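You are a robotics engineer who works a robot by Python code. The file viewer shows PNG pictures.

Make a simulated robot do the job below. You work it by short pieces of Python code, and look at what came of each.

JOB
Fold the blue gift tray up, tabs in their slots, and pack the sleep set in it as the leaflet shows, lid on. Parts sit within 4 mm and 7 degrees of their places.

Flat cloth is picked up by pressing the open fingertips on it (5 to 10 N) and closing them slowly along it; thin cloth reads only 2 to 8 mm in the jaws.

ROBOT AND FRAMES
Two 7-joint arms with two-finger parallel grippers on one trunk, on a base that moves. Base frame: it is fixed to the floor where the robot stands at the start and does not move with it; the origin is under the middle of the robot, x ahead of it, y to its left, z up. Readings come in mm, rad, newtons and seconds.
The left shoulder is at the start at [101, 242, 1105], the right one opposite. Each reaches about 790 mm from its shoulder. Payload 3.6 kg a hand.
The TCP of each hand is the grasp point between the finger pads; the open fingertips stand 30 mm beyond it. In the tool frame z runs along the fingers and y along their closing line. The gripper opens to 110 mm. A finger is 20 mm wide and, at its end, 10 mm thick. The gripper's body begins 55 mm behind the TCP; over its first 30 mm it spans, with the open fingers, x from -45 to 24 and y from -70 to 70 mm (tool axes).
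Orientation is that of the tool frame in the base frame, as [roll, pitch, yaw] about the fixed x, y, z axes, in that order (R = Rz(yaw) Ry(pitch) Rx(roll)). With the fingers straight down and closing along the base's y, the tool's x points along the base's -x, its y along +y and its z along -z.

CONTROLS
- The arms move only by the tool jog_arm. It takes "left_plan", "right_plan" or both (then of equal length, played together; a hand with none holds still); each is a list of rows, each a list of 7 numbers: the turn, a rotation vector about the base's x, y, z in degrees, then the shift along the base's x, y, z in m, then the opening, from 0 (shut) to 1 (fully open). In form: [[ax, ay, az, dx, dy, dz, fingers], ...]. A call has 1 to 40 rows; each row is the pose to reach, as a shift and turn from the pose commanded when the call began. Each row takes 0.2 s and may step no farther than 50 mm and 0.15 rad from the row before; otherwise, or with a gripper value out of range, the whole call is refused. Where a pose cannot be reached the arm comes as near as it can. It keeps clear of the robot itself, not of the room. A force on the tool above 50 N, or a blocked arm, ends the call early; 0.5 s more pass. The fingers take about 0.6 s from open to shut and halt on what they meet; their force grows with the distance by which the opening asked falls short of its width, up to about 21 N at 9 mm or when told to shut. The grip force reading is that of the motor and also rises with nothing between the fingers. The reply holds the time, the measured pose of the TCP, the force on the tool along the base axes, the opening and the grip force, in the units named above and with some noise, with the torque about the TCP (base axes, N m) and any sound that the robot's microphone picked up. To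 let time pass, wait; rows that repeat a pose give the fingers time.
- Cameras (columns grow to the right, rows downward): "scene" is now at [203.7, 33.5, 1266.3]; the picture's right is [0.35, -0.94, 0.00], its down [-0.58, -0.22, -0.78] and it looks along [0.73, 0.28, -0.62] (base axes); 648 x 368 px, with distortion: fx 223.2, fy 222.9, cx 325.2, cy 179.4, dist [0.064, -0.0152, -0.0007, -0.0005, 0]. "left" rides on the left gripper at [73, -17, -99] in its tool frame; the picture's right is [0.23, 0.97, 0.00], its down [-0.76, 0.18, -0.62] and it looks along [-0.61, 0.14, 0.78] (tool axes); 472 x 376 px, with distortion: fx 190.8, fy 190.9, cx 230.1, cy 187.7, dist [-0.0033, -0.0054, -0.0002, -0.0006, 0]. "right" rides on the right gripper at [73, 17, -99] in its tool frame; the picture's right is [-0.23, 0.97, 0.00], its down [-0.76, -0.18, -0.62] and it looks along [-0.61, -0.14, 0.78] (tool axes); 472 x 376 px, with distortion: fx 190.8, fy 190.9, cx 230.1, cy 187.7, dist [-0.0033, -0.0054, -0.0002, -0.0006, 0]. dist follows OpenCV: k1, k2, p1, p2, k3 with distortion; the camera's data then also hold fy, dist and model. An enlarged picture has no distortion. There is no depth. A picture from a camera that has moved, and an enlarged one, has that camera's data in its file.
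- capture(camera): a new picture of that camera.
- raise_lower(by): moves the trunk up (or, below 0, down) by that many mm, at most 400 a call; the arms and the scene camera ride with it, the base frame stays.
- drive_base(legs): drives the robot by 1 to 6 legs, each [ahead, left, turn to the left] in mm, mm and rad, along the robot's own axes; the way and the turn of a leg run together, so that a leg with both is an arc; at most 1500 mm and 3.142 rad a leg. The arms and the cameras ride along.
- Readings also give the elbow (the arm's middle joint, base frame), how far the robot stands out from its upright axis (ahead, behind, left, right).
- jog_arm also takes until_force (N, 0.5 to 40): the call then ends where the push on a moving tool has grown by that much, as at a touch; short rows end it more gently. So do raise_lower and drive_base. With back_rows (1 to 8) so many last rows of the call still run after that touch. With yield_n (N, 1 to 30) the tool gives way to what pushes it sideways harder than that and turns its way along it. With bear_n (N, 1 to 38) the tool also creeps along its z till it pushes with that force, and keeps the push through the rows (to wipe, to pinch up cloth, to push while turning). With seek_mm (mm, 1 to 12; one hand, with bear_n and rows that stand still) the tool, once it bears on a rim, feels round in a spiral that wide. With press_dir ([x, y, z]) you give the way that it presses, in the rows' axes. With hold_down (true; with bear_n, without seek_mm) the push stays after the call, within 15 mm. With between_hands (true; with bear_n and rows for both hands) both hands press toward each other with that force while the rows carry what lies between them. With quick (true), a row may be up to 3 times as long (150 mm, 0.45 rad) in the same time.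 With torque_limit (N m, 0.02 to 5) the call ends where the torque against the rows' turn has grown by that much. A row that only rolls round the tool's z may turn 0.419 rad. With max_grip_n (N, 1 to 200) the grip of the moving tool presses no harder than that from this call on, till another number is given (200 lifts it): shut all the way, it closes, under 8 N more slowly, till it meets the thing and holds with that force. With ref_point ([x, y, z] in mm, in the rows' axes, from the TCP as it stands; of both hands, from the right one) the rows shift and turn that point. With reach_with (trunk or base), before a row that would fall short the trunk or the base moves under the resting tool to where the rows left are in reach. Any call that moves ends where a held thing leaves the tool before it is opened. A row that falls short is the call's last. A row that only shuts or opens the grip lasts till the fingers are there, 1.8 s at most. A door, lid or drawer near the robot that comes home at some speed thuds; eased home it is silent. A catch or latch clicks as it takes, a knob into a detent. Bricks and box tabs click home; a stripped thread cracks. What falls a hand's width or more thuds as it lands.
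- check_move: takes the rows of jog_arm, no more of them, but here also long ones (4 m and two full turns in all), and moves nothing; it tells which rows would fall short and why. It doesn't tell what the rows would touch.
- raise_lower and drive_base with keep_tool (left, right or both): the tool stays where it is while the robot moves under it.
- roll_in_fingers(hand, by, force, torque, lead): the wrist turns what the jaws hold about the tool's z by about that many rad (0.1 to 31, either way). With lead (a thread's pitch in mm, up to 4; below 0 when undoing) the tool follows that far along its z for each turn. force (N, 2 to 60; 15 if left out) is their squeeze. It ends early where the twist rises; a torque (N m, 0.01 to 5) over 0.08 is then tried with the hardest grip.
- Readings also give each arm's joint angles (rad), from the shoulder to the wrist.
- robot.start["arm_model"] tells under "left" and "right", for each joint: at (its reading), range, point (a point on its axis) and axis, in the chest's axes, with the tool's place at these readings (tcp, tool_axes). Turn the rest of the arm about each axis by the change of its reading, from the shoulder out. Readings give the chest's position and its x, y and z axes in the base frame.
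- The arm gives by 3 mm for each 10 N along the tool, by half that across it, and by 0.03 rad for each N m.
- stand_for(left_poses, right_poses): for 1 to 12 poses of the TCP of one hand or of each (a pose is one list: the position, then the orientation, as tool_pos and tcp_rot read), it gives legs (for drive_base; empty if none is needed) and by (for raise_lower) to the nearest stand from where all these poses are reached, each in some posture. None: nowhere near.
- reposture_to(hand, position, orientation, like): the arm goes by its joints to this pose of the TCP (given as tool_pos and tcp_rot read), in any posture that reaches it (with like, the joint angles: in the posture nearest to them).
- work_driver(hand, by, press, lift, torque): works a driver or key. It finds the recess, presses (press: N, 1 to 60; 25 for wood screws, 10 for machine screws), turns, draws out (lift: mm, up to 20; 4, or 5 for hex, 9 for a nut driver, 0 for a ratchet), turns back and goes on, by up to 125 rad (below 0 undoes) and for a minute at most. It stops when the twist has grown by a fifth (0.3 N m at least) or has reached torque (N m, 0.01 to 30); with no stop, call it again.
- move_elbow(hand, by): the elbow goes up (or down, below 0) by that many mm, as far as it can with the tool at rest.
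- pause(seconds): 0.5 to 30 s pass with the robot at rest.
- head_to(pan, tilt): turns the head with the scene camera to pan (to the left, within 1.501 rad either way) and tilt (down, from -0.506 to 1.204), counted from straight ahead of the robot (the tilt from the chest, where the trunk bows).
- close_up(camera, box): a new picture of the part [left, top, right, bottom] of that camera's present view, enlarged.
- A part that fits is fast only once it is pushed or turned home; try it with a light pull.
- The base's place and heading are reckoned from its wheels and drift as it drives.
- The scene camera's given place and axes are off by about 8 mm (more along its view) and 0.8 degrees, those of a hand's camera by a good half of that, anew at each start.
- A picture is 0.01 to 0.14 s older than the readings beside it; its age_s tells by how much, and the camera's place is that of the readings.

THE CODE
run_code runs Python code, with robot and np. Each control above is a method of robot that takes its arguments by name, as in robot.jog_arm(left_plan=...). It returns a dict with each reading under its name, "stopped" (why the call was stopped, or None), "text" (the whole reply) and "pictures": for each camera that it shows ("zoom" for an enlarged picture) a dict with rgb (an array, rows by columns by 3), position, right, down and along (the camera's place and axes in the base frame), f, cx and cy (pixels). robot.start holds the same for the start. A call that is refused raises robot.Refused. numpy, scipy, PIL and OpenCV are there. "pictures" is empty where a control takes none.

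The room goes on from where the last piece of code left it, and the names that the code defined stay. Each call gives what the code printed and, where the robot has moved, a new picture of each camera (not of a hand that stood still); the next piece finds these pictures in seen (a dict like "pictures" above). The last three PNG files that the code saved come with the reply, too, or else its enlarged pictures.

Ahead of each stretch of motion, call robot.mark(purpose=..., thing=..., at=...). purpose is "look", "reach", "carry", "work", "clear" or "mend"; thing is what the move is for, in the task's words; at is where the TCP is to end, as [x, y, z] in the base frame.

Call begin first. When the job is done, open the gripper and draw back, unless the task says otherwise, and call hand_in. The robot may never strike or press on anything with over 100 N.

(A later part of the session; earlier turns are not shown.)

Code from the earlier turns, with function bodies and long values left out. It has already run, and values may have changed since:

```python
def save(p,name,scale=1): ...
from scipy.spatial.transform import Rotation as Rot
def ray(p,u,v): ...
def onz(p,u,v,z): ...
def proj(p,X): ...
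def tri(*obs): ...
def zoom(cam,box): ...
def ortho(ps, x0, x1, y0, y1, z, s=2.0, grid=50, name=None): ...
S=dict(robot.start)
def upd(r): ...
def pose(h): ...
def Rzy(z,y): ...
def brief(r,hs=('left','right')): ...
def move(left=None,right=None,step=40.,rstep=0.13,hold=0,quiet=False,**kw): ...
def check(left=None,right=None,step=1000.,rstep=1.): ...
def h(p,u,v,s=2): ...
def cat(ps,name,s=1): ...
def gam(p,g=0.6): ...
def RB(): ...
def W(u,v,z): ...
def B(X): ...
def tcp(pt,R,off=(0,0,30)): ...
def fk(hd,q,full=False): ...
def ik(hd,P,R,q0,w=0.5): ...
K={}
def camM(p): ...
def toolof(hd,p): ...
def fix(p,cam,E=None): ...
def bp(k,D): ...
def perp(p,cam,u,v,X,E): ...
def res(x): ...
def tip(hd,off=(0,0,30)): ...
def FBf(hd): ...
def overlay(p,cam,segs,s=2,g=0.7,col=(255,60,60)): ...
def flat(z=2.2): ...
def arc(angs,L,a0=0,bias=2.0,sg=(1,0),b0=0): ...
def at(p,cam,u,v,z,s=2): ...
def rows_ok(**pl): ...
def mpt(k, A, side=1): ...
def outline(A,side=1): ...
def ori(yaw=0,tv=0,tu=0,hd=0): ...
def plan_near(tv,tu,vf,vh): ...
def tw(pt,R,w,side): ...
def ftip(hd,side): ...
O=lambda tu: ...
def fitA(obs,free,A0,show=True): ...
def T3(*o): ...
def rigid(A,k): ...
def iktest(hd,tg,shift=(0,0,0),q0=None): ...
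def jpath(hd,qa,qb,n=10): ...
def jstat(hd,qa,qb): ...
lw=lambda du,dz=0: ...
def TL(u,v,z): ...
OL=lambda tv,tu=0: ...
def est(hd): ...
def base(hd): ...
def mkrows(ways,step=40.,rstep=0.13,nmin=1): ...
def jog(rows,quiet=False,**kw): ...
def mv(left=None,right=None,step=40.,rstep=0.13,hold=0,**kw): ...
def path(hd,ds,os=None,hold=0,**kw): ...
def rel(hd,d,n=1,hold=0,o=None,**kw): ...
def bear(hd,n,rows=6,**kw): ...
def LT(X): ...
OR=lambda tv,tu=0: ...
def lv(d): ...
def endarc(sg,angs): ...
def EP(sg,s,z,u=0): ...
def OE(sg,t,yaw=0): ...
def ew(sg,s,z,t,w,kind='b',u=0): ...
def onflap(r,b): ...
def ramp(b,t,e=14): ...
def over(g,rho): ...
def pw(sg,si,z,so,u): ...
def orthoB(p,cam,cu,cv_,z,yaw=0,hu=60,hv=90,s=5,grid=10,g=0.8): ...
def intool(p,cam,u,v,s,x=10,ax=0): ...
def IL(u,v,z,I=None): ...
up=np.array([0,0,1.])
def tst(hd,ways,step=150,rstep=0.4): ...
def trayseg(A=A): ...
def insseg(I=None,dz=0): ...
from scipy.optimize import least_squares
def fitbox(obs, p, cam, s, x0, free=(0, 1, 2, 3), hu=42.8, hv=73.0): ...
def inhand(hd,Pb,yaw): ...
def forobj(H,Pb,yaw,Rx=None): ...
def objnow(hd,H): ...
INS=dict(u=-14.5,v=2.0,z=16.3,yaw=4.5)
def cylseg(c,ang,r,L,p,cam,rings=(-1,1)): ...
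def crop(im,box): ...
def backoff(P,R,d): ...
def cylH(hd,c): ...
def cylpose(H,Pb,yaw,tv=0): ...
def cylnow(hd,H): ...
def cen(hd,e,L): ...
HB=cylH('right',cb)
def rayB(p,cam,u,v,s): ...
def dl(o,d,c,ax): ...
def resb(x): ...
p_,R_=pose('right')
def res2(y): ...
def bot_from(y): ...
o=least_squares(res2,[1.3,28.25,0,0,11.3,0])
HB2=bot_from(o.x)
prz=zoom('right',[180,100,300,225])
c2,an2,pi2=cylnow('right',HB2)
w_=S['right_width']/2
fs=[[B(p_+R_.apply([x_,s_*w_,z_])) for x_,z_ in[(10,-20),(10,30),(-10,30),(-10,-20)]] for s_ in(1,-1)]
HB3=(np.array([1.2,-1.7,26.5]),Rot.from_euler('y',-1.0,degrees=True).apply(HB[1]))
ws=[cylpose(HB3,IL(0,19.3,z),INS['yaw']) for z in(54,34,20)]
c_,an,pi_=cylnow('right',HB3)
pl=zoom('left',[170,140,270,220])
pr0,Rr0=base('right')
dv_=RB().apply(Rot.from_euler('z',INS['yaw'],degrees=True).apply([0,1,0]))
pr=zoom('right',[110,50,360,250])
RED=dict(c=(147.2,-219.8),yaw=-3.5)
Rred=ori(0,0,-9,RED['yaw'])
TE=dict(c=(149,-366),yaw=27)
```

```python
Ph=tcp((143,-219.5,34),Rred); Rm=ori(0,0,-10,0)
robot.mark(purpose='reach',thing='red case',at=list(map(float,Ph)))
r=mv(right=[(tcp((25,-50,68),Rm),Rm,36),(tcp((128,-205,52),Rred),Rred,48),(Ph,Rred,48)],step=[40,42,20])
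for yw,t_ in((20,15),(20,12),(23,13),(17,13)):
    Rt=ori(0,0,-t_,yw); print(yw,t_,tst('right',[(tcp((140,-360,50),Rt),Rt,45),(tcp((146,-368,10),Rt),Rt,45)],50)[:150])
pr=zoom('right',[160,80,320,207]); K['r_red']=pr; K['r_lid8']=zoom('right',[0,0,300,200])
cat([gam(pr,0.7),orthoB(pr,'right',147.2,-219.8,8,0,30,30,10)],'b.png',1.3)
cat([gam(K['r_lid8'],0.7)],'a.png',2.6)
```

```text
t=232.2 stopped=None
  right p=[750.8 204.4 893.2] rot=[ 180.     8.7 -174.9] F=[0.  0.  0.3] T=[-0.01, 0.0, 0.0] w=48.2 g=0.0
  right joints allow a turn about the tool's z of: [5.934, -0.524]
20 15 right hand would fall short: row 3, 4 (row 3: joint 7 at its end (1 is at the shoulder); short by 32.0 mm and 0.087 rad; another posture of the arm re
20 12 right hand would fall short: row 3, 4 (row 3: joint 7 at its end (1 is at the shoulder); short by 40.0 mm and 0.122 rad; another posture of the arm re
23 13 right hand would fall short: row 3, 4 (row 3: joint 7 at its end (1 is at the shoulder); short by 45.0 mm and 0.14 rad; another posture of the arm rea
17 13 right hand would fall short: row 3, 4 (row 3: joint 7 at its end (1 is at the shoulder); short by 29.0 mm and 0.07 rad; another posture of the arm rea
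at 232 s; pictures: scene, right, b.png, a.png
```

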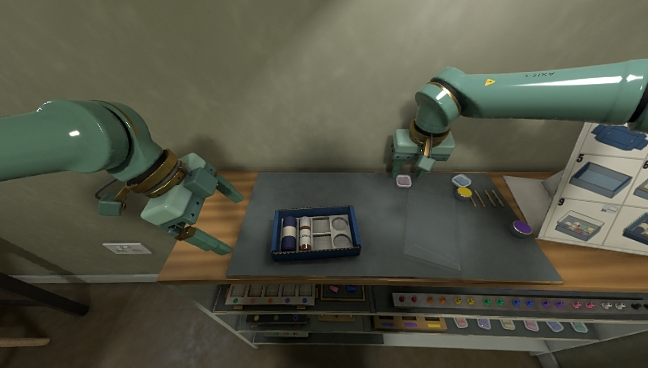

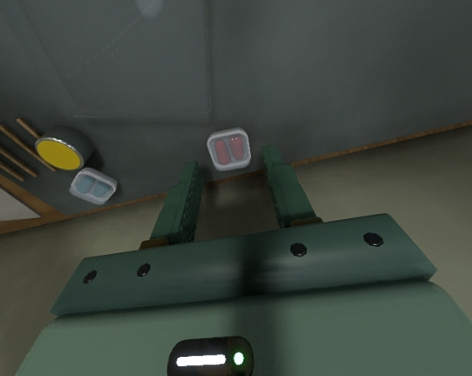

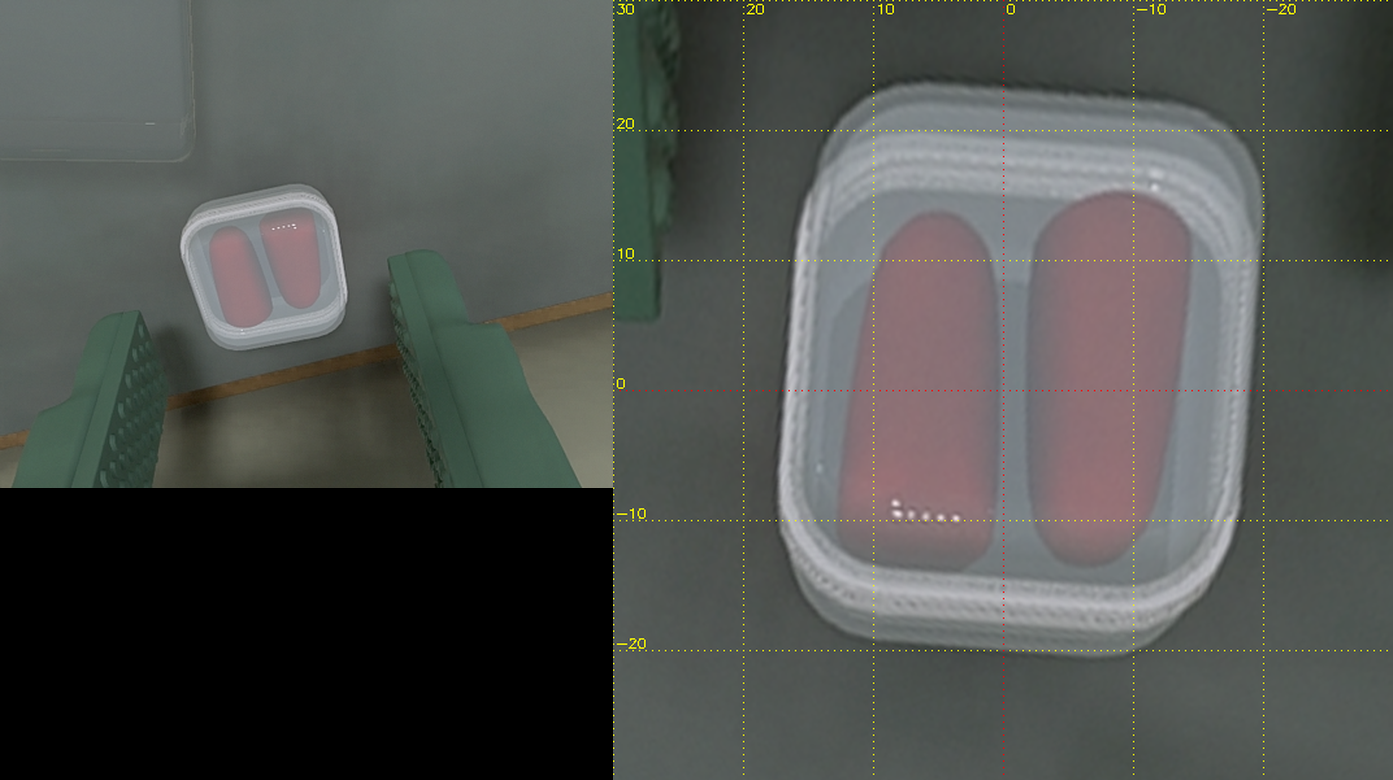

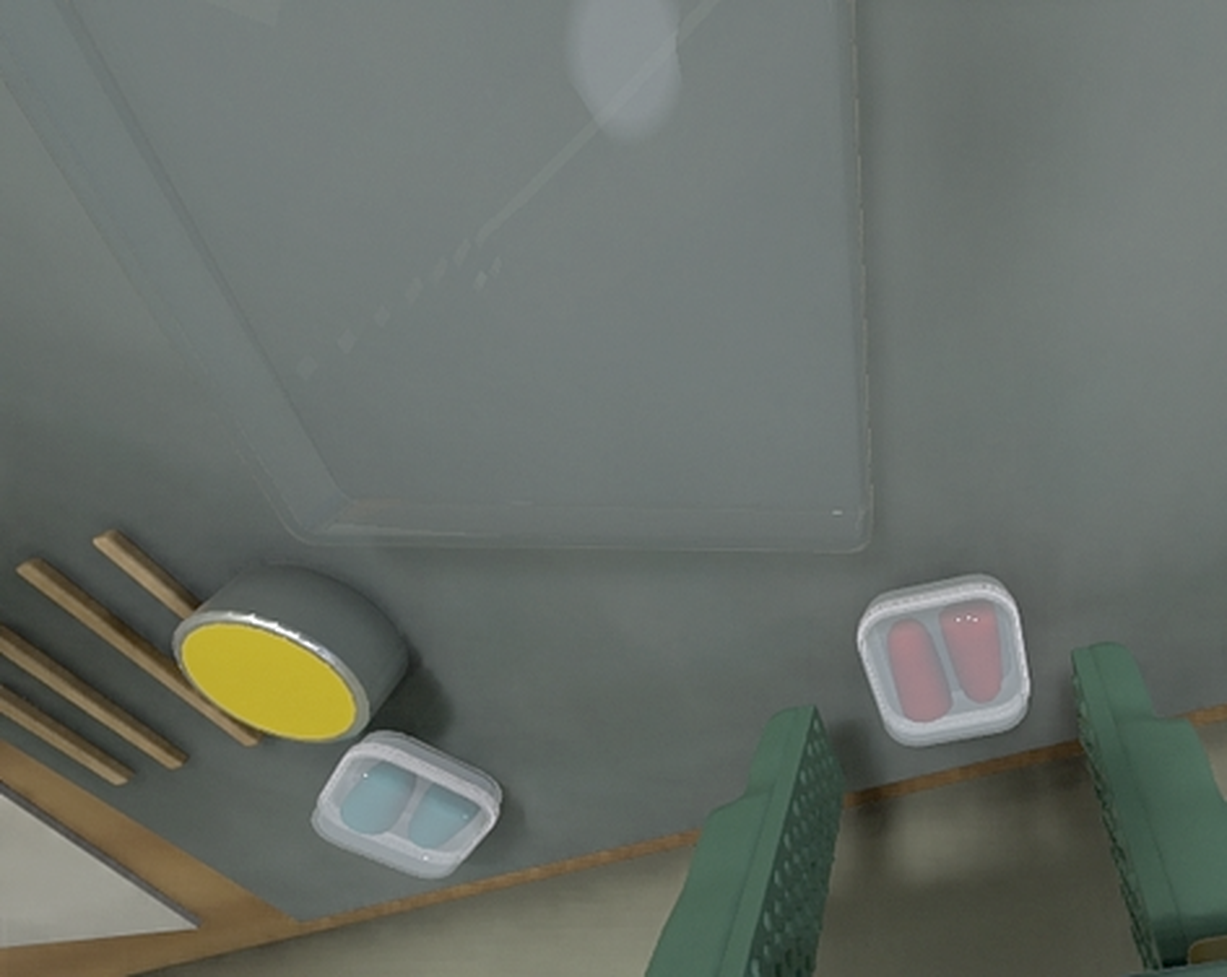

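```python
RED['c']=(147.8,-220.8)
Pg=tcp((148,-219.6,8.5),Rred)
robot.mark(purpose='reach',thing='red case',at=list(map(float,Pg)))
r=mv(right=[(tcp((147,-219.6,17),Rred),Rred,45),(Pg,Rred,41),(Pg,Rred,32),(Pg,Rred,22)],step=[17,5,5,5],hold=2)
print(tip('right'))
pr=zoom('right',[160,80,320,207]); K['r_red2']=pr
cat([gam(pr,0.7),orthoB(pr,'right',147.8,-220.8,8,RED['yaw'],30,30,10)],'b.png',1.3)
```

```text
t=234.2 stopped=None
  right p=[756.7 206.  868.4] rot=[ 179.9    8.8 -175.5] F=[ 0.3 -0.2  0.8] T=[0.01, 0.01, -0.04] w=34.0 g=20.9
  right joints allow a turn about the tool's z of: [5.934, -0.524]
[ 148.42 -218.87    8.76]
at 234 s; pictures: scene, right, b.png
```

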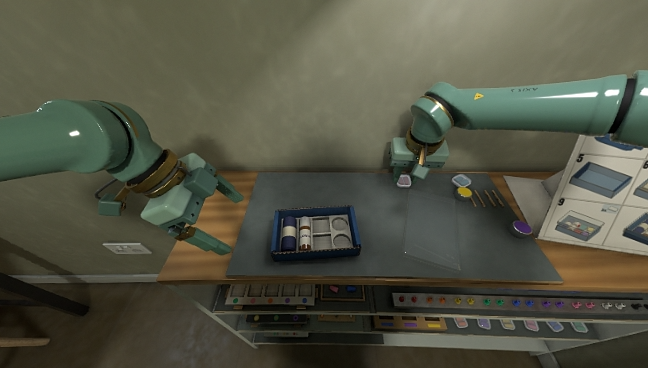

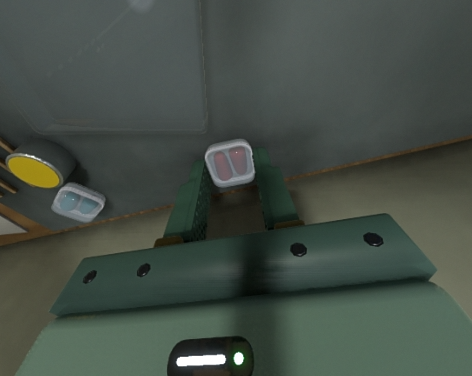

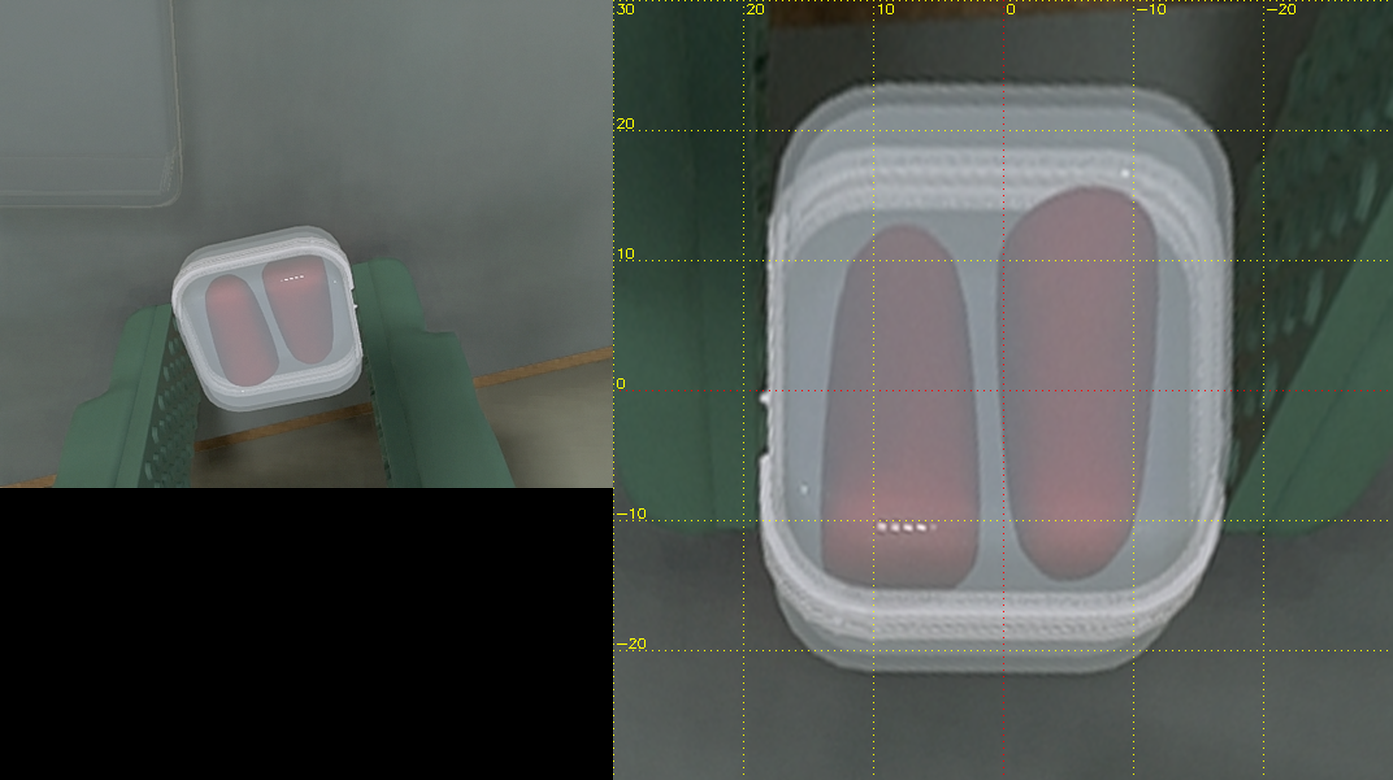

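```python
HRed=inhand('right',(147.5,-219.9,0.3),-3.8)
INR=dict(INS,u=-14.2,v=2.4)
pk=lambda z,du=0,dv=0:IL(-20.6+du,-12.9+dv,z,INR)
ws=[forobj(HRed,(146,-219.5,12),-3.8),forobj(HRed,(125,-200,42),-3),forobj(HRed,(5,-60,60),2),forobj(HRed,pk(52),INS['yaw']),forobj(HRed,pk(25),INS['yaw'])]
robot.mark(purpose='carry',thing='red case to the near square pocket',at=list(map(float,ws[-1][0])))
r=mv(right=[(*w,0) for w in ws],step=[12,25,40,25,10])
o_,e_=objnow('right',HRed); print(o_,e_,pk(25))
def sqseg(c,yaw,z,hw=17.6,rr=7):
    pts=[]
    for k in range(4):
        cc=Rot.from_euler('z',90*k,degrees=True).apply([hw-rr,hw-rr,0])
        pts+=[cc+rr*np.array([np.cos(t),np.sin(t),0]) for t in np.linspace(np.pi/2*k,np.pi/2*(k+1),4)]
    pts.append(pts[0]); return [[Rot.from_euler('z',yaw,degrees=True).apply(p)+[c[0],c[1],z] for p in pts]]
pr=zoom('right',[140,70,330,222]); pl=zoom('left',[170,140,270,220])
cat([overlay(pr,'right',sqseg(o_,e_[2],o_[2]+8)+insseg(INR),s=2.4)],'b.png',1); cat([overlay(pl,'left',sqseg(o_,e_[2],o_[2]+8)+insseg(INR),s=2.2)],'a.png',1)
```

```text
t=237.6 stopped=None
  right p=[546.9 386.  893.7] rot=[-179.6    9.  -167.1] F=[1.2 0.3 0.2] T=[-0.02, 0.0, -0.02] w=34.0 g=20.7
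  right joints allow a turn about the tool's z of: [5.411, -1.222]
[-34.23 -11.64  25.62] [-0.52 -0.17  4.54] [-33.7  -12.11  25.  ]
at 238 s; pictures: scene, right, b.png, a.png
```

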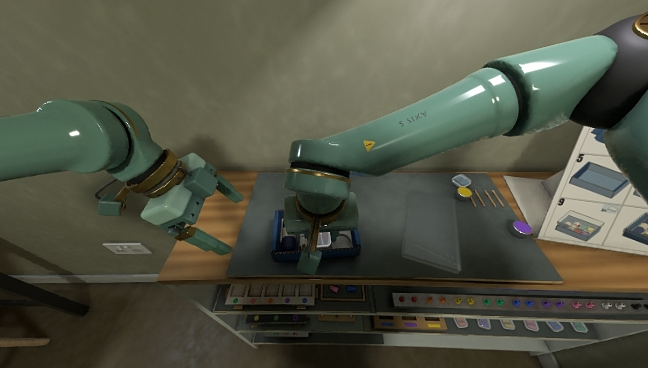

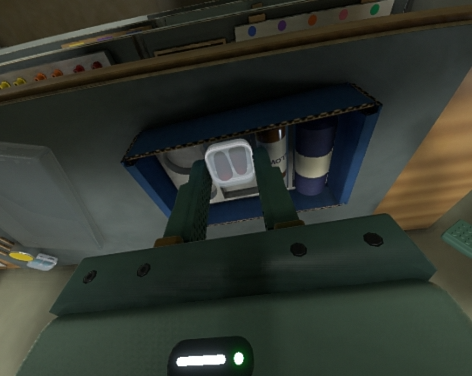

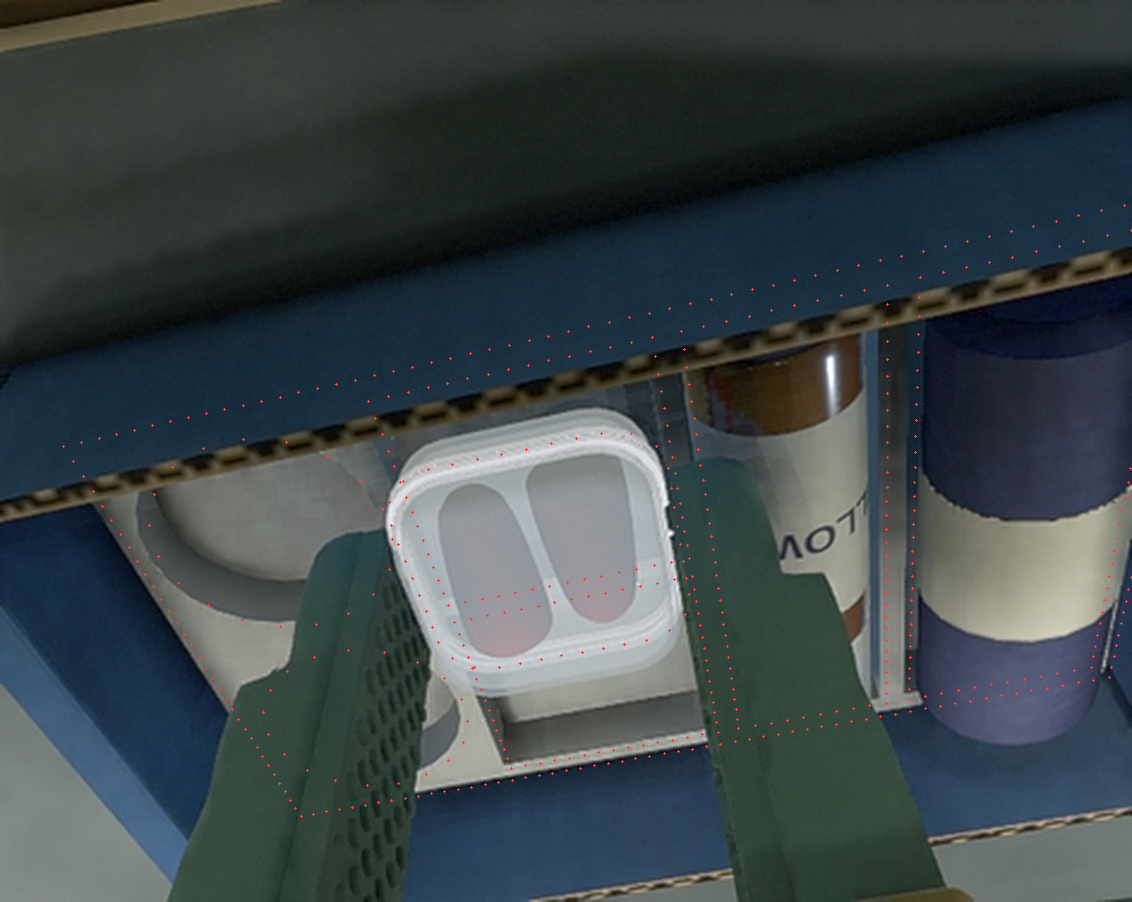

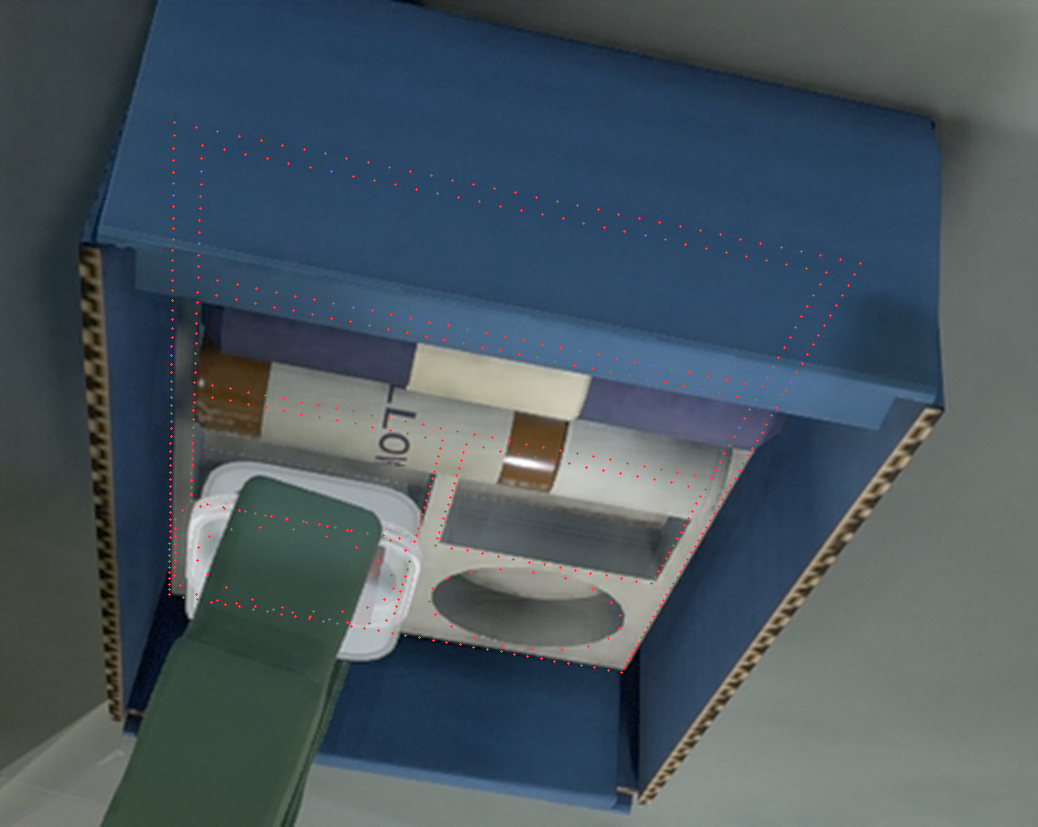

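```python
ws=[forobj(HRed,pk(z,-0.4,-0.2),INS['yaw']) for z in(20,8)]
robot.mark(purpose='carry',thing='red case into the near square pocket',at=list(map(float,ws[-1][0])))
r=mv(right=[(*w,0) for w in ws],step=[3,2],until_force=2.5)
o_,e_=objnow('right',HRed); print(o_,e_,pk(6,-0.4,0.3))
pr=zoom('right',[140,70,330,222]); pl=zoom('left',[170,140,270,220])
cat([overlay(pr,'right',sqseg(o_,e_[2],o_[2]+8)+insseg(INR),s=1.7),overlay(pl,'left',sqseg(o_,e_[2],o_[2]+8),s=1.7)],'a.png',1)
```

```text
t=238.9 stopped=stopped in row 4 (right hand): the force on the tool changed by as much as was asked; the commanded pose now lies on the row's line, as far along as the tool got
  right p=[547.5 385.7 887.8] rot=[ 179.9    9.1 -167.2] F=[0.8 0.  0. ] T=[-0.04, 0.02, -0.02] w=34.0 g=20.7
  right joints allow a turn about the tool's z of: [5.411, -1.222] | stopped in row 4 (right hand): the force on the tool changed by as much as was asked; the commanded pose now lies on the row's line, as far along as the tool got
[-33.67 -11.64  19.71] [ 0.06 -0.23  4.46] [-34.12 -11.84   6.  ]
at 239 s; pictures: scene, right, a.png
```

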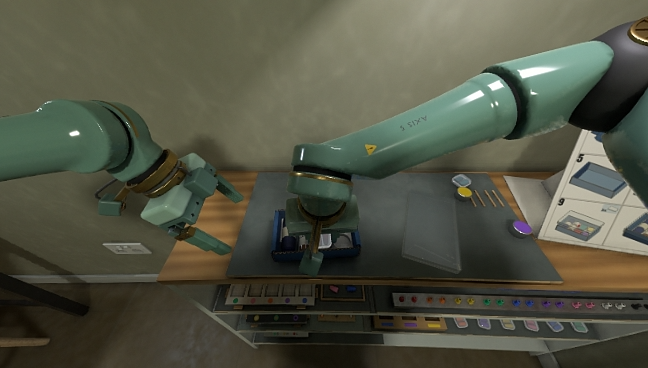

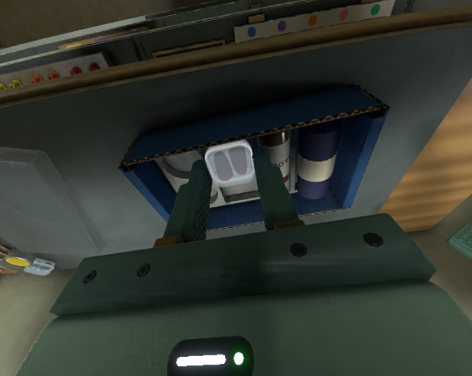

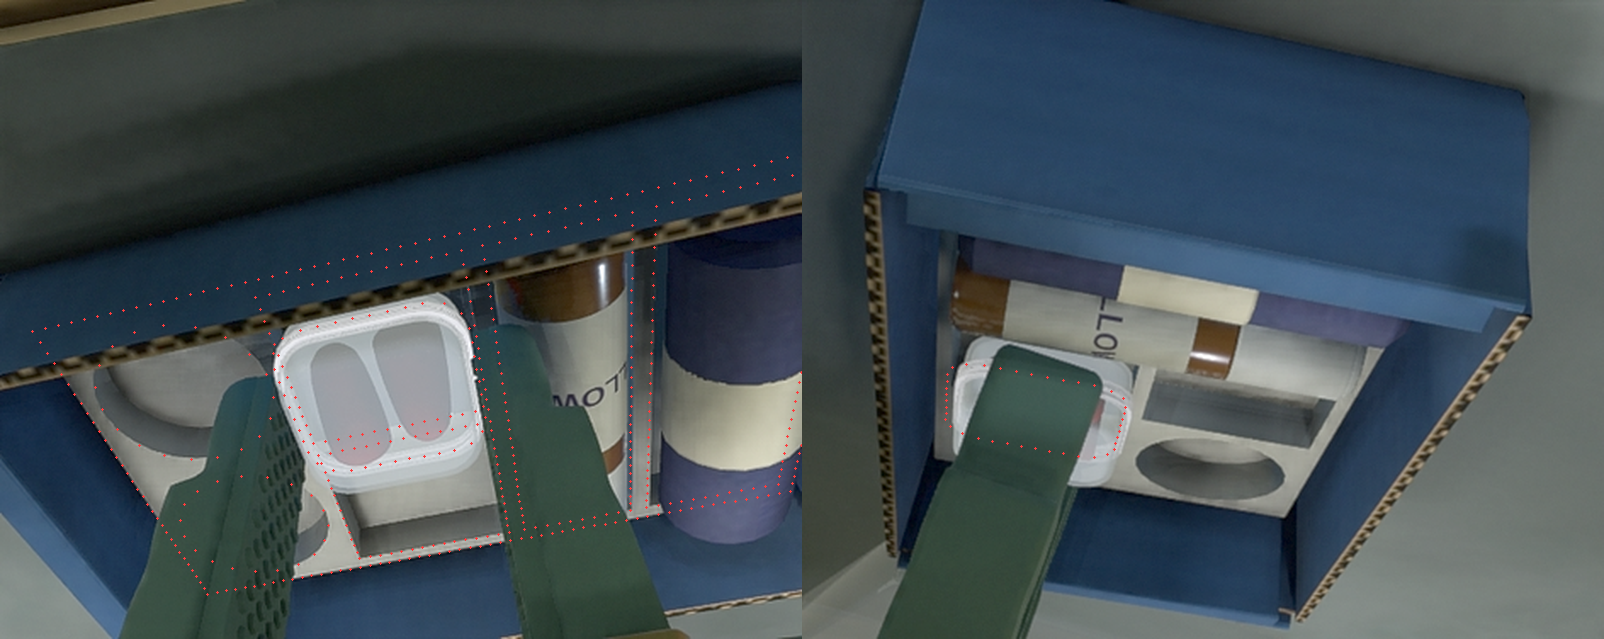

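```python
w0=forobj(HRed,pk(16.5,-0.7,-0.2),INS['yaw'])
r=mv(right=[(*w0,0)],step=1.6,hold=1)
o_,e_=objnow('right',HRed); print(o_,e_,pk(6,-0.4,0.3))
pr0,Rr0=base('right')
if S['right_ft_force'][2]<14:
    robot.mark(purpose='clear',thing='red case',at=list(map(float,pr0+35*up)))
    r=mv(right=[(pr0+0.5*up,Rr0,38)]*3+[(pr0+5*up,Rr0,38.5),(pr0+35*up,Rr0,40)],step=[5,5,5,5,15])
pr=zoom('right',[140,70,330,222]); pl=zoom('left',[170,140,270,220])
cat([overlay(pr,'right',sqseg(pk(0,0,0.3),4.6,14),s=1.7),overlay(pl,'left',sqseg(pk(0,0,0.3),4.6,14),s=1.7)],'a.png',1)
```

```text
t=239.7 stopped=None
  right p=[548.4 383.8 884.5] rot=[ 179.8    8.4 -166.7] F=[ 0.4 -0.1  0.4] T=[-0.02, -0.01, 0.01] w=34.0 g=20.9
  right joints allow a turn about the tool's z of: [5.411, -1.222]
[-33.47 -13.61  16.37] [0.11 0.4  5.04] [-34.12 -11.84   6.  ]
t=241.9 stopped=None
  right p=[549.  384.2 921.4] rot=[ 179.7    8.4 -166.6] F=[-0.8  0.   0.3] T=[0.02, -0.02, 0.0] w=40.2 g=0.1
  right joints allow a turn about the tool's z of: [5.411, -1.047]
at 242 s; pictures: scene, right, a.png
```

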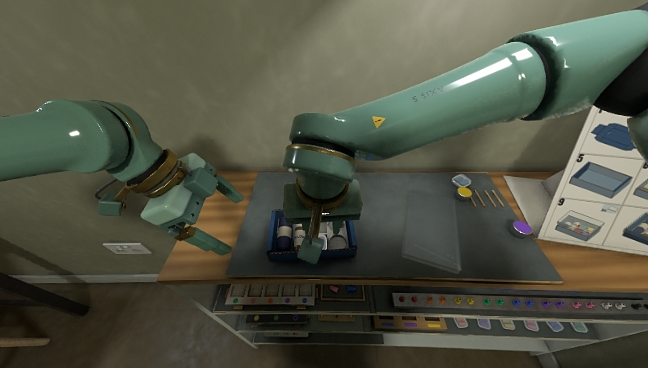

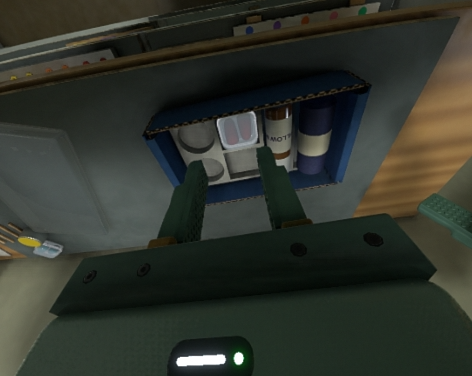

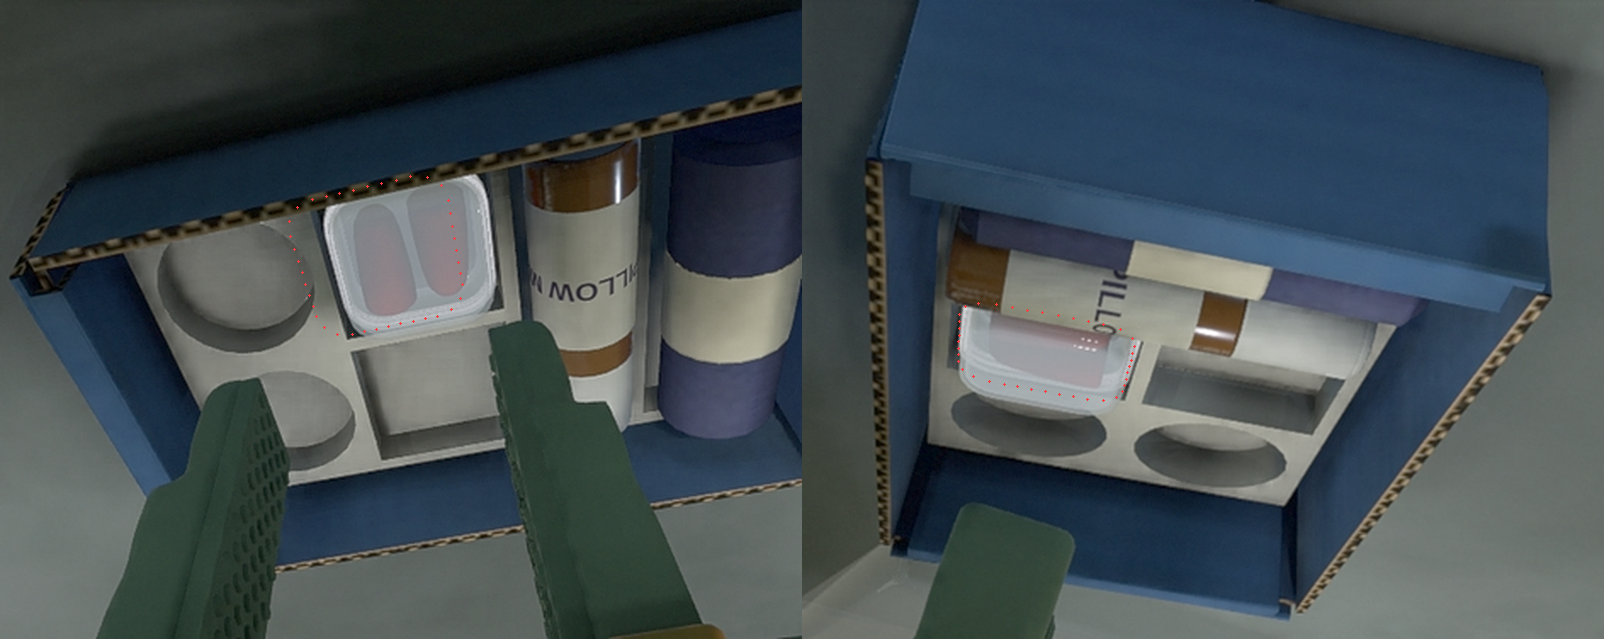

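```python
ob=[((-1.8,-31.4,0),(347,341)),((1.8,-31.4,0),(351,352)),((39.4,-31.4,0),(381,461)),((-1.8,6.3,0),(504,309))]
x,e=fitbox(ob,pr,'right',1.7,[-14,9,16.5,4.6,0,0],(0,1,3)); print(x,e)
INR=dict(u=x[0],v=x[1],z=16.5,yaw=x[3])
pr2=zoom('right',[130,50,390,257])
cat([overlay(pr2,'right',insseg(INR),s=2.5)],'b.png',1)
for k,z in(('r_b',8),('r_b2',8),('r_lid8',8)):
    pass
cat([orthoB(K['r_b'],'right',149,-366,8,27,30,30,8),orthoB(K['r_b2'],'right',149,-366,8,27,30,30,8),orthoB(K['r_lid8'],'right',149,-366,8,27,30,30,8)],'a.png',1)
Rt=ori(0,0,-15,25)
print(robot.stand_for(right_poses=[[*map(float,tcp((146,-368,9),Rt)),*map(float,Rt.as_euler('xyz'))]])['text'])
print(S['right_joint angles'],B(np.array(S['right_elbow'])))
```

```text
[-15.55   9.42  16.5    3.69   0.     0.  ] 1.1
legs: []
by: 0.0
[2.11, 0.194, -1.852, 1.988, -1.958, 1.499, -1.888] [ -49.42 -292.14  363.3 ]
at 242 s; pictures: scene, b.png, a.png
```

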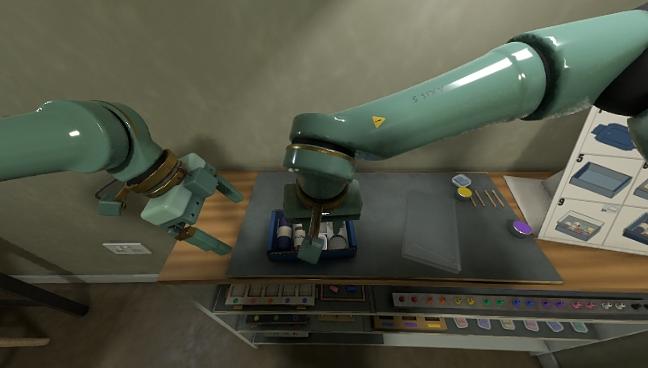

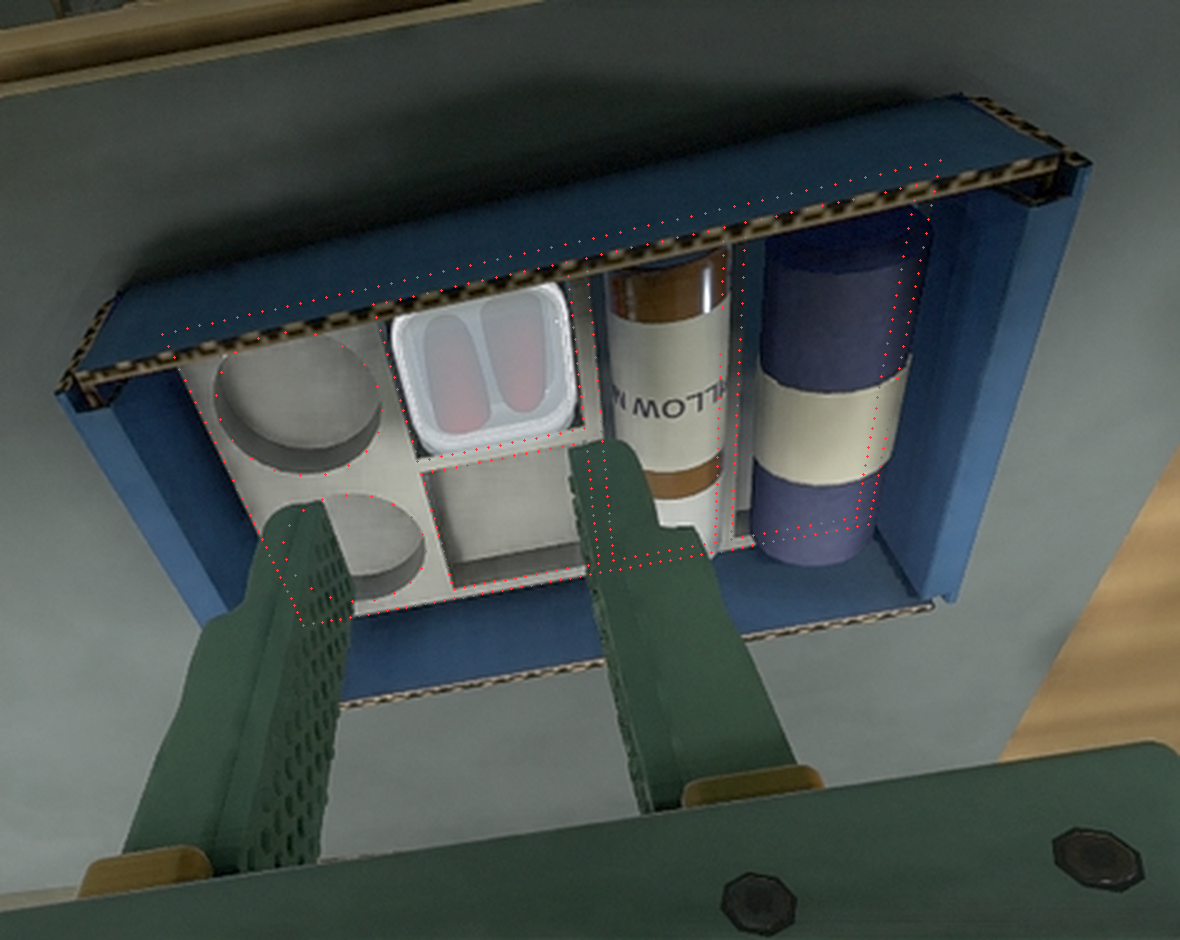

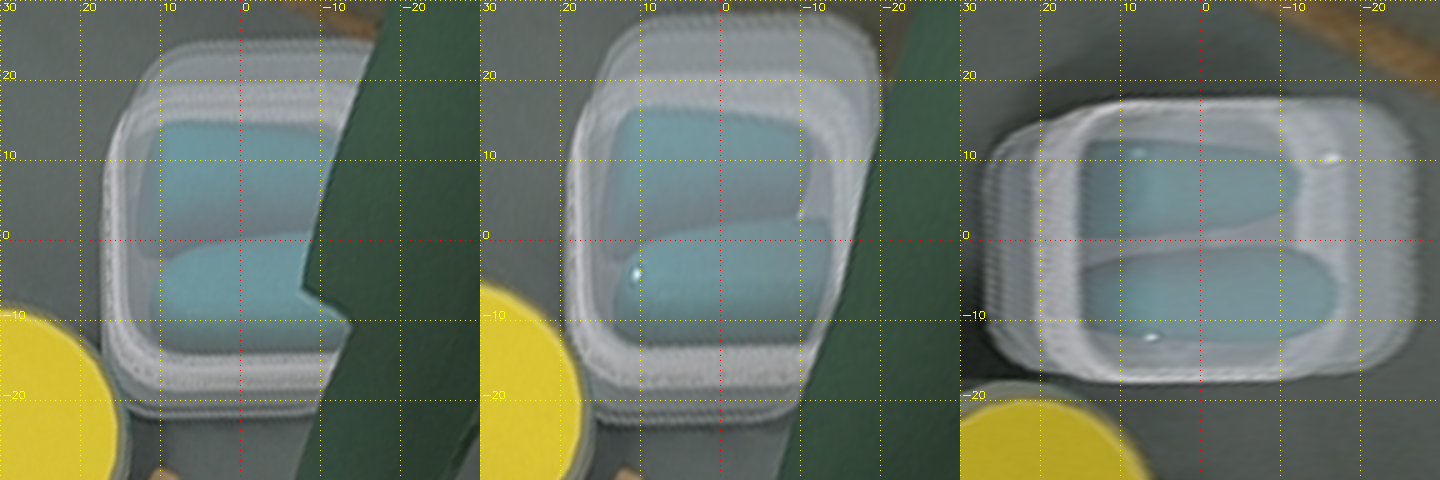

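```python
pz=zoom('right',[255,75,375,200]); ps=zoom('scene',[258,200,322,265])
sg=lambda p,cam: cylseg(IL(0,54.6,19.9,INR),INR['yaw'],13.6,75,p,cam)+cylseg(IL(0,22.7,17.3,INR),INR['yaw'],11.3,76,p,cam)
cat([overlay(pz,'right',sg(pz,'right')+insseg(INR),s=2.3)],'b.png',1)
cat([overlay(ps,'scene',sg(ps,'scene')+insseg(INR),s=2.2)],'a.png',1)
```

```text
at 242 s; pictures: b.png, a.png
```

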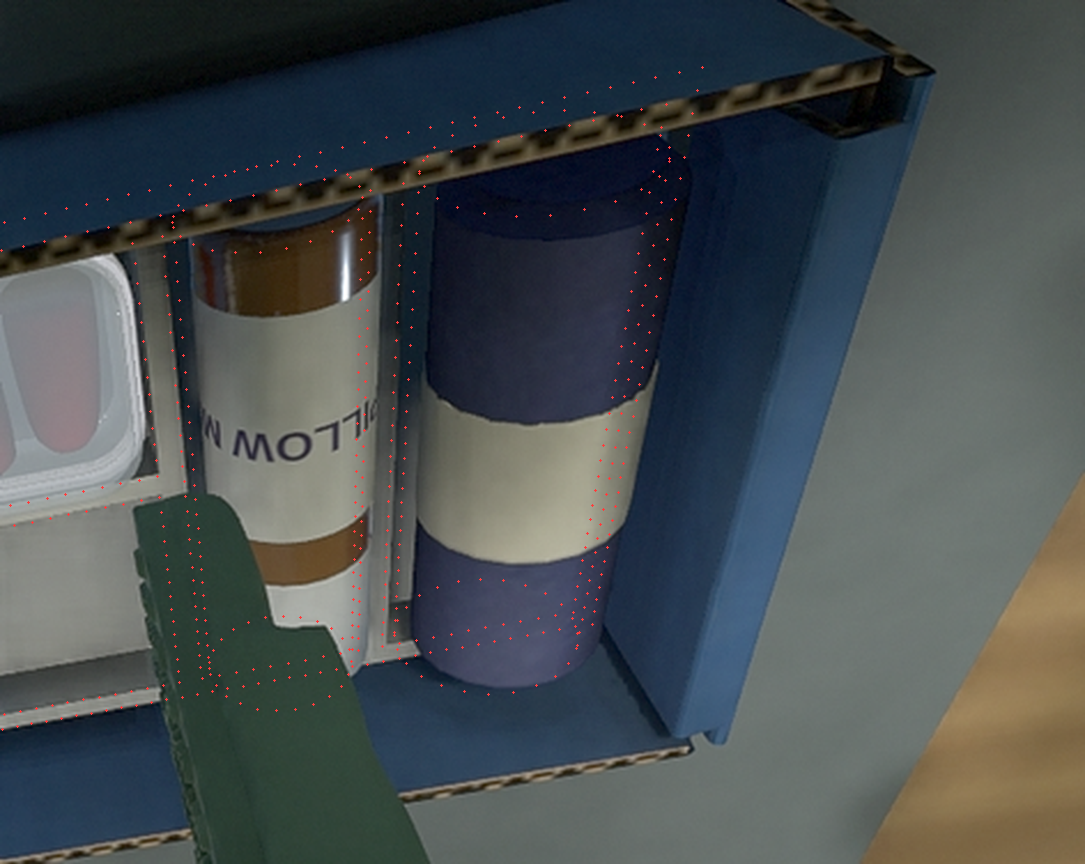

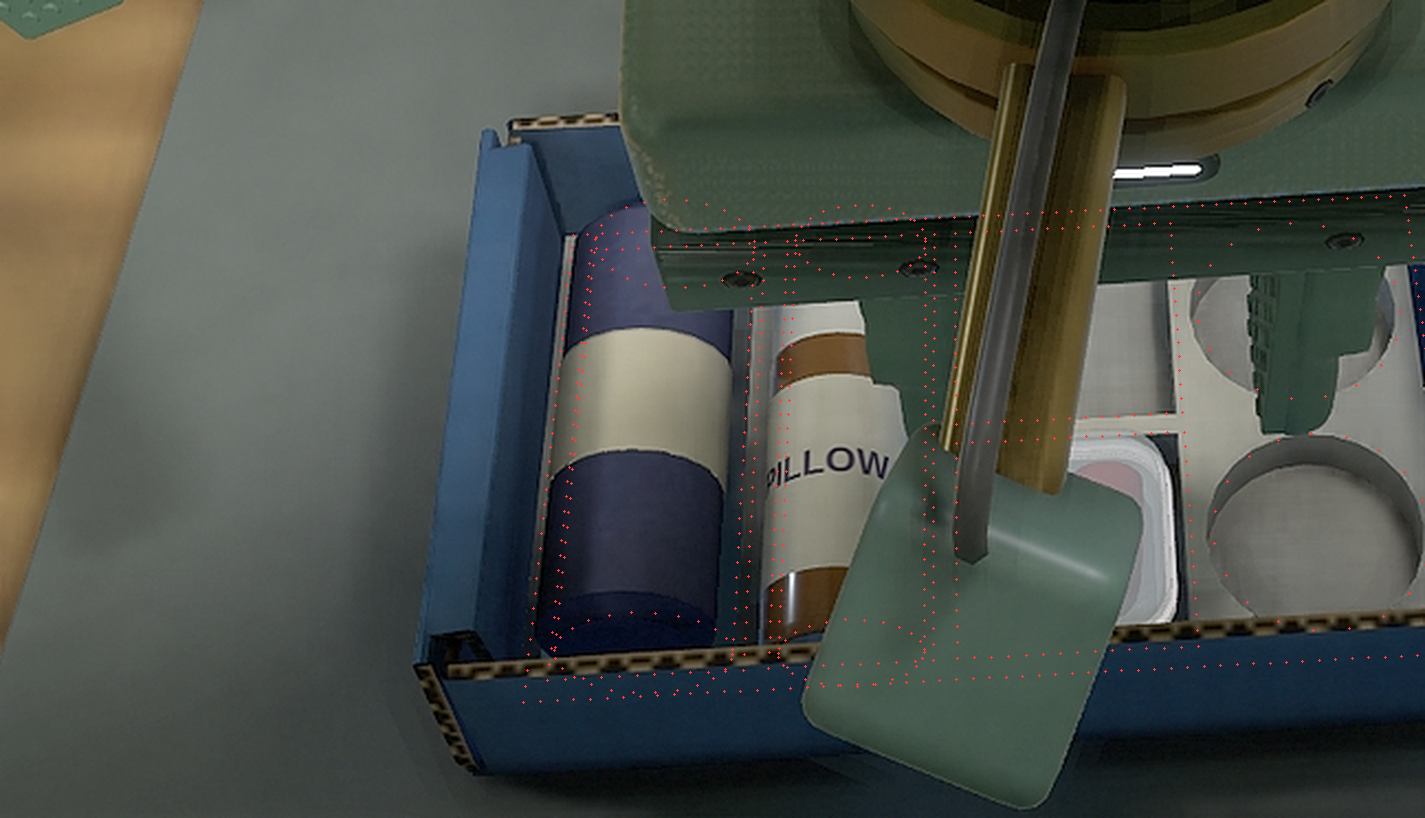

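```python
TE=dict(c=(149,-365.6),yaw=27)
for yw in(27,20):
  Rt=ori(0,0,-15,yw); Rm=ori(0,0,-12,10)
  tg=[(tcp((60,-180,70),Rm),Rm,0),(tcp((135,-355,45),Rt),Rt,0),(tcp((146,-367,9),Rt),Rt,0)]
  for sh in[(0,0,0),(0,-100,0),(0,-200,0),(0,0,100),(0,0,-100),(60,0,0),(-80,0,0)]:
    o_,q=iktest('right',tg,sh); print(yw,sh,o_,q.round(2))
Rt=ori(0,0,-15,27)
for ways in ([(tcp((0,-60,70),ori(0,0,-10,6)),ori(0,0,-10,6),45),(tcp((60,-180,70),Rm),Rm,45),(tcp((135,-355,45),Rt),Rt,45),(tcp((146,-367,9),Rt),Rt,45)],):
    print(tst('right',ways,35,0.13))
```

```text
27 (0, 0, 0) [(0.0, 0.5), (28.2, 0.0), (28.7, 0.0)] [ 2.34  0.86 -2.57  1.72 -1.7   0.81 -3.  ]
27 (0, -100, 0) [(0.0, 0.63), (1.4, 0.0), (2.8, 0.0)] [ 2.26  0.67 -2.44  1.68 -1.57  0.87 -3.  ]
27 (0, -200, 0) [(0.0, 0.5), (0.0, 0.16), (0.0, 0.15)] [ 1.98  0.58 -2.01  1.64 -1.92  1.19 -2.85]
27 (0, 0, 100) [(0.0, 0.43), (14.6, 0.0), (18.0, 0.0)] [ 2.07  0.78 -2.57  1.56 -1.64  0.6  -3.  ]
27 (0, 0, -100) [(0.0, 0.39), (47.6, 0.0), (46.0, 0.0)] [ 2.58  0.88 -2.57  1.8  -1.69  1.   -3.  ]
27 (60, 0, 0) [(0.0, 0.26), (17.1, 0.0), (16.7, 0.0)] [ 2.41  1.03 -2.57  1.92 -1.83  0.93 -3.  ]
27 (-80, 0, 0) [(0.0, 0.34), (49.4, 0.0), (51.2, 0.0)] [ 2.23  0.67 -2.56  1.45 -1.57  0.71 -3.  ]
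20 (0, 0, 0) [(0.0, 0.5), (13.8, 0.0), (14.9, 0.0)] [ 2.33  0.84 -2.57  1.67 -1.61  0.84 -3.  ]
20 (0, -100, 0) [(0.0, 0.63), (0.0, 0.1), (0.0, 0.08)] [ 2.02  0.8  -2.06  1.68 -1.91  1.18 -2.92]
20 (0, -200, 0) [(0.0, 0.5), (0.0, 0.31), (0.0, 0.3)] [ 1.99  0.57 -2.02  1.65 -1.95  1.2  -2.7 ]
20 (0, 0, 100) [(0.0, 0.43), (1.9, 0.0), (6.1, 0.0)] [ 2.05  0.78 -2.54  1.51 -1.57  0.65 -3.  ]
20 (0, 0, -100) [(0.0, 0.39), (32.2, 0.0), (31.0, 0.0)] [ 2.58  0.86 -2.57  1.76 -1.62  1.03 -3.  ]
20 (60, 0, 0) [(0.0, 0.26), (1.5, 0.0), (1.7, 0.0)] [ 2.41  1.02 -2.57  1.88 -1.76  0.95 -3.  ]
20 (-80, 0, 0) [(0.0, 0.34), (36.1, 0.0), (38.5, 0.0)] [ 2.18  0.69 -2.47  1.4  -1.57  0.81 -3.  ]
right hand would fall short: row 11, 12, 13, 14 (row 11: joint 3, 7 at its end (1 is at the shoulder); short by 21.0 mm and 0.035 rad; another posture of the arm reaches the last pose; with reach_with the robot looks for a place from which the rows are in reac
at 242 s; pictures: scene
```

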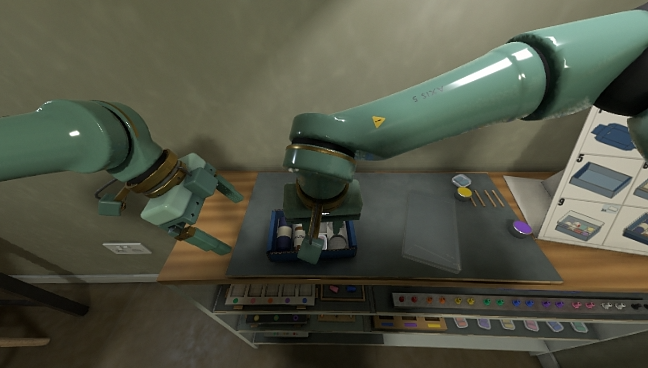

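```python
Rte=ori(-180,0,-30,27)
d2=np.array([np.cos(np.radians(27)),np.sin(np.radians(27)),0]); cte=np.array([149,-365.6,0])
Pte=tcp(cte+3.5*d2+[0,0,12.2],Rte)
def hull(hd,P,R,w=40):
    sy=17 if hd=='right' else -17
    pts={'body':[(x,y,z) for x in(-45,24) for y in(-55,55) for z in(-55,-112)],'cam':[(x,sy+y,z) for x,z in((87,-88),(102,-108),(74,-130),(59,-110)) for y in(-20,20)],'tips':[(x,y*(w/2+10),30) for x in(-10,10) for y in(-1,1)]}
    return {k:(np.array([B(P+R.apply(p)) for p in v]).min(0).round(),np.array([B(P+R.apply(p)) for p in v]).max(0).round()) for k,v in pts.items()}
print(hull('right',Pte,Rte))
Ra=ori(-45,0,-12,8); Rb=ori(-115,0,-20,16); Rc=ori(-170,0,-28,25)
WT=[(tcp((-15,-60,78),Ra),Ra,42),(tcp((40,-200,80),Rb),Rb,46),(tcp((105,-335,62),Rc),Rc,48),(backoff(Pte,Rte,8)+18*up,Rte,48)]
for w in WT: print(hull('right',*w))
Rpl=ori(-180,0,-30,3.7)
print(tst('right',WT+[(Pte,Rte,42)],40,0.14))
o_,q=iktest('right',WT+[(Pte,Rte,42),(tcp(IL(24,-12.6,60,INR),Rpl),Rpl,0),(tcp(IL(24,-12.6,28,INR),Rpl),Rpl,0)]); print(o_,q.round(2))
```

```text
{'body': (array([  29., -463.,   63.]), array([ 158., -325.,  147.])), 'cam': (array([ 134., -406.,  158.]), array([ 186., -353.,  188.])), 'tips': (array([ 131., -395.,    7.]), array([ 173., -333.,   17.]))}
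{'body': (array([ -95., -135.,  150.]), array([ 35.,  -4., 232.])), 'cam': (array([-125.,  -31.,  180.]), array([-68.,  27., 229.])), 'tips': (array([-41., -91.,  72.]), array([ 11., -29.,  84.]))}
{'body': (array([ -64., -267.,  136.]), array([  67., -175.,  234.])), 'cam': (array([  -6., -162.,  203.]), array([  47., -112.,  253.])), 'tips': (array([   8., -215.,   68.]), array([  72., -185.,   92.]))}
{'body': (array([ -18., -432.,  112.]), array([ 117., -294.,  203.])), 'cam': (array([  86., -362.,  206.]), array([ 140., -306.,  241.])), 'tips': (array([  79., -368.,   55.]), array([ 131., -302.,   69.]))}
{'body': (array([  26., -465.,   88.]), array([ 154., -327.,  172.])), 'cam': (array([ 130., -407.,  183.]), array([ 183., -354.,  213.])), 'tips': (array([ 125., -400.,   32.]), array([ 172., -332.,   42.]))}
every row is in reach
[(0.0, 0.41), (0.0, 0.29), (0.0, 0.53), (0.0, 0.76), (0.0, 0.79), (0.0, 0.16), (0.0, 0.09)] [ 1.8   0.18 -1.76  2.06 -2.77  1.89  1.28]
at 242 s; pictures: scene
```

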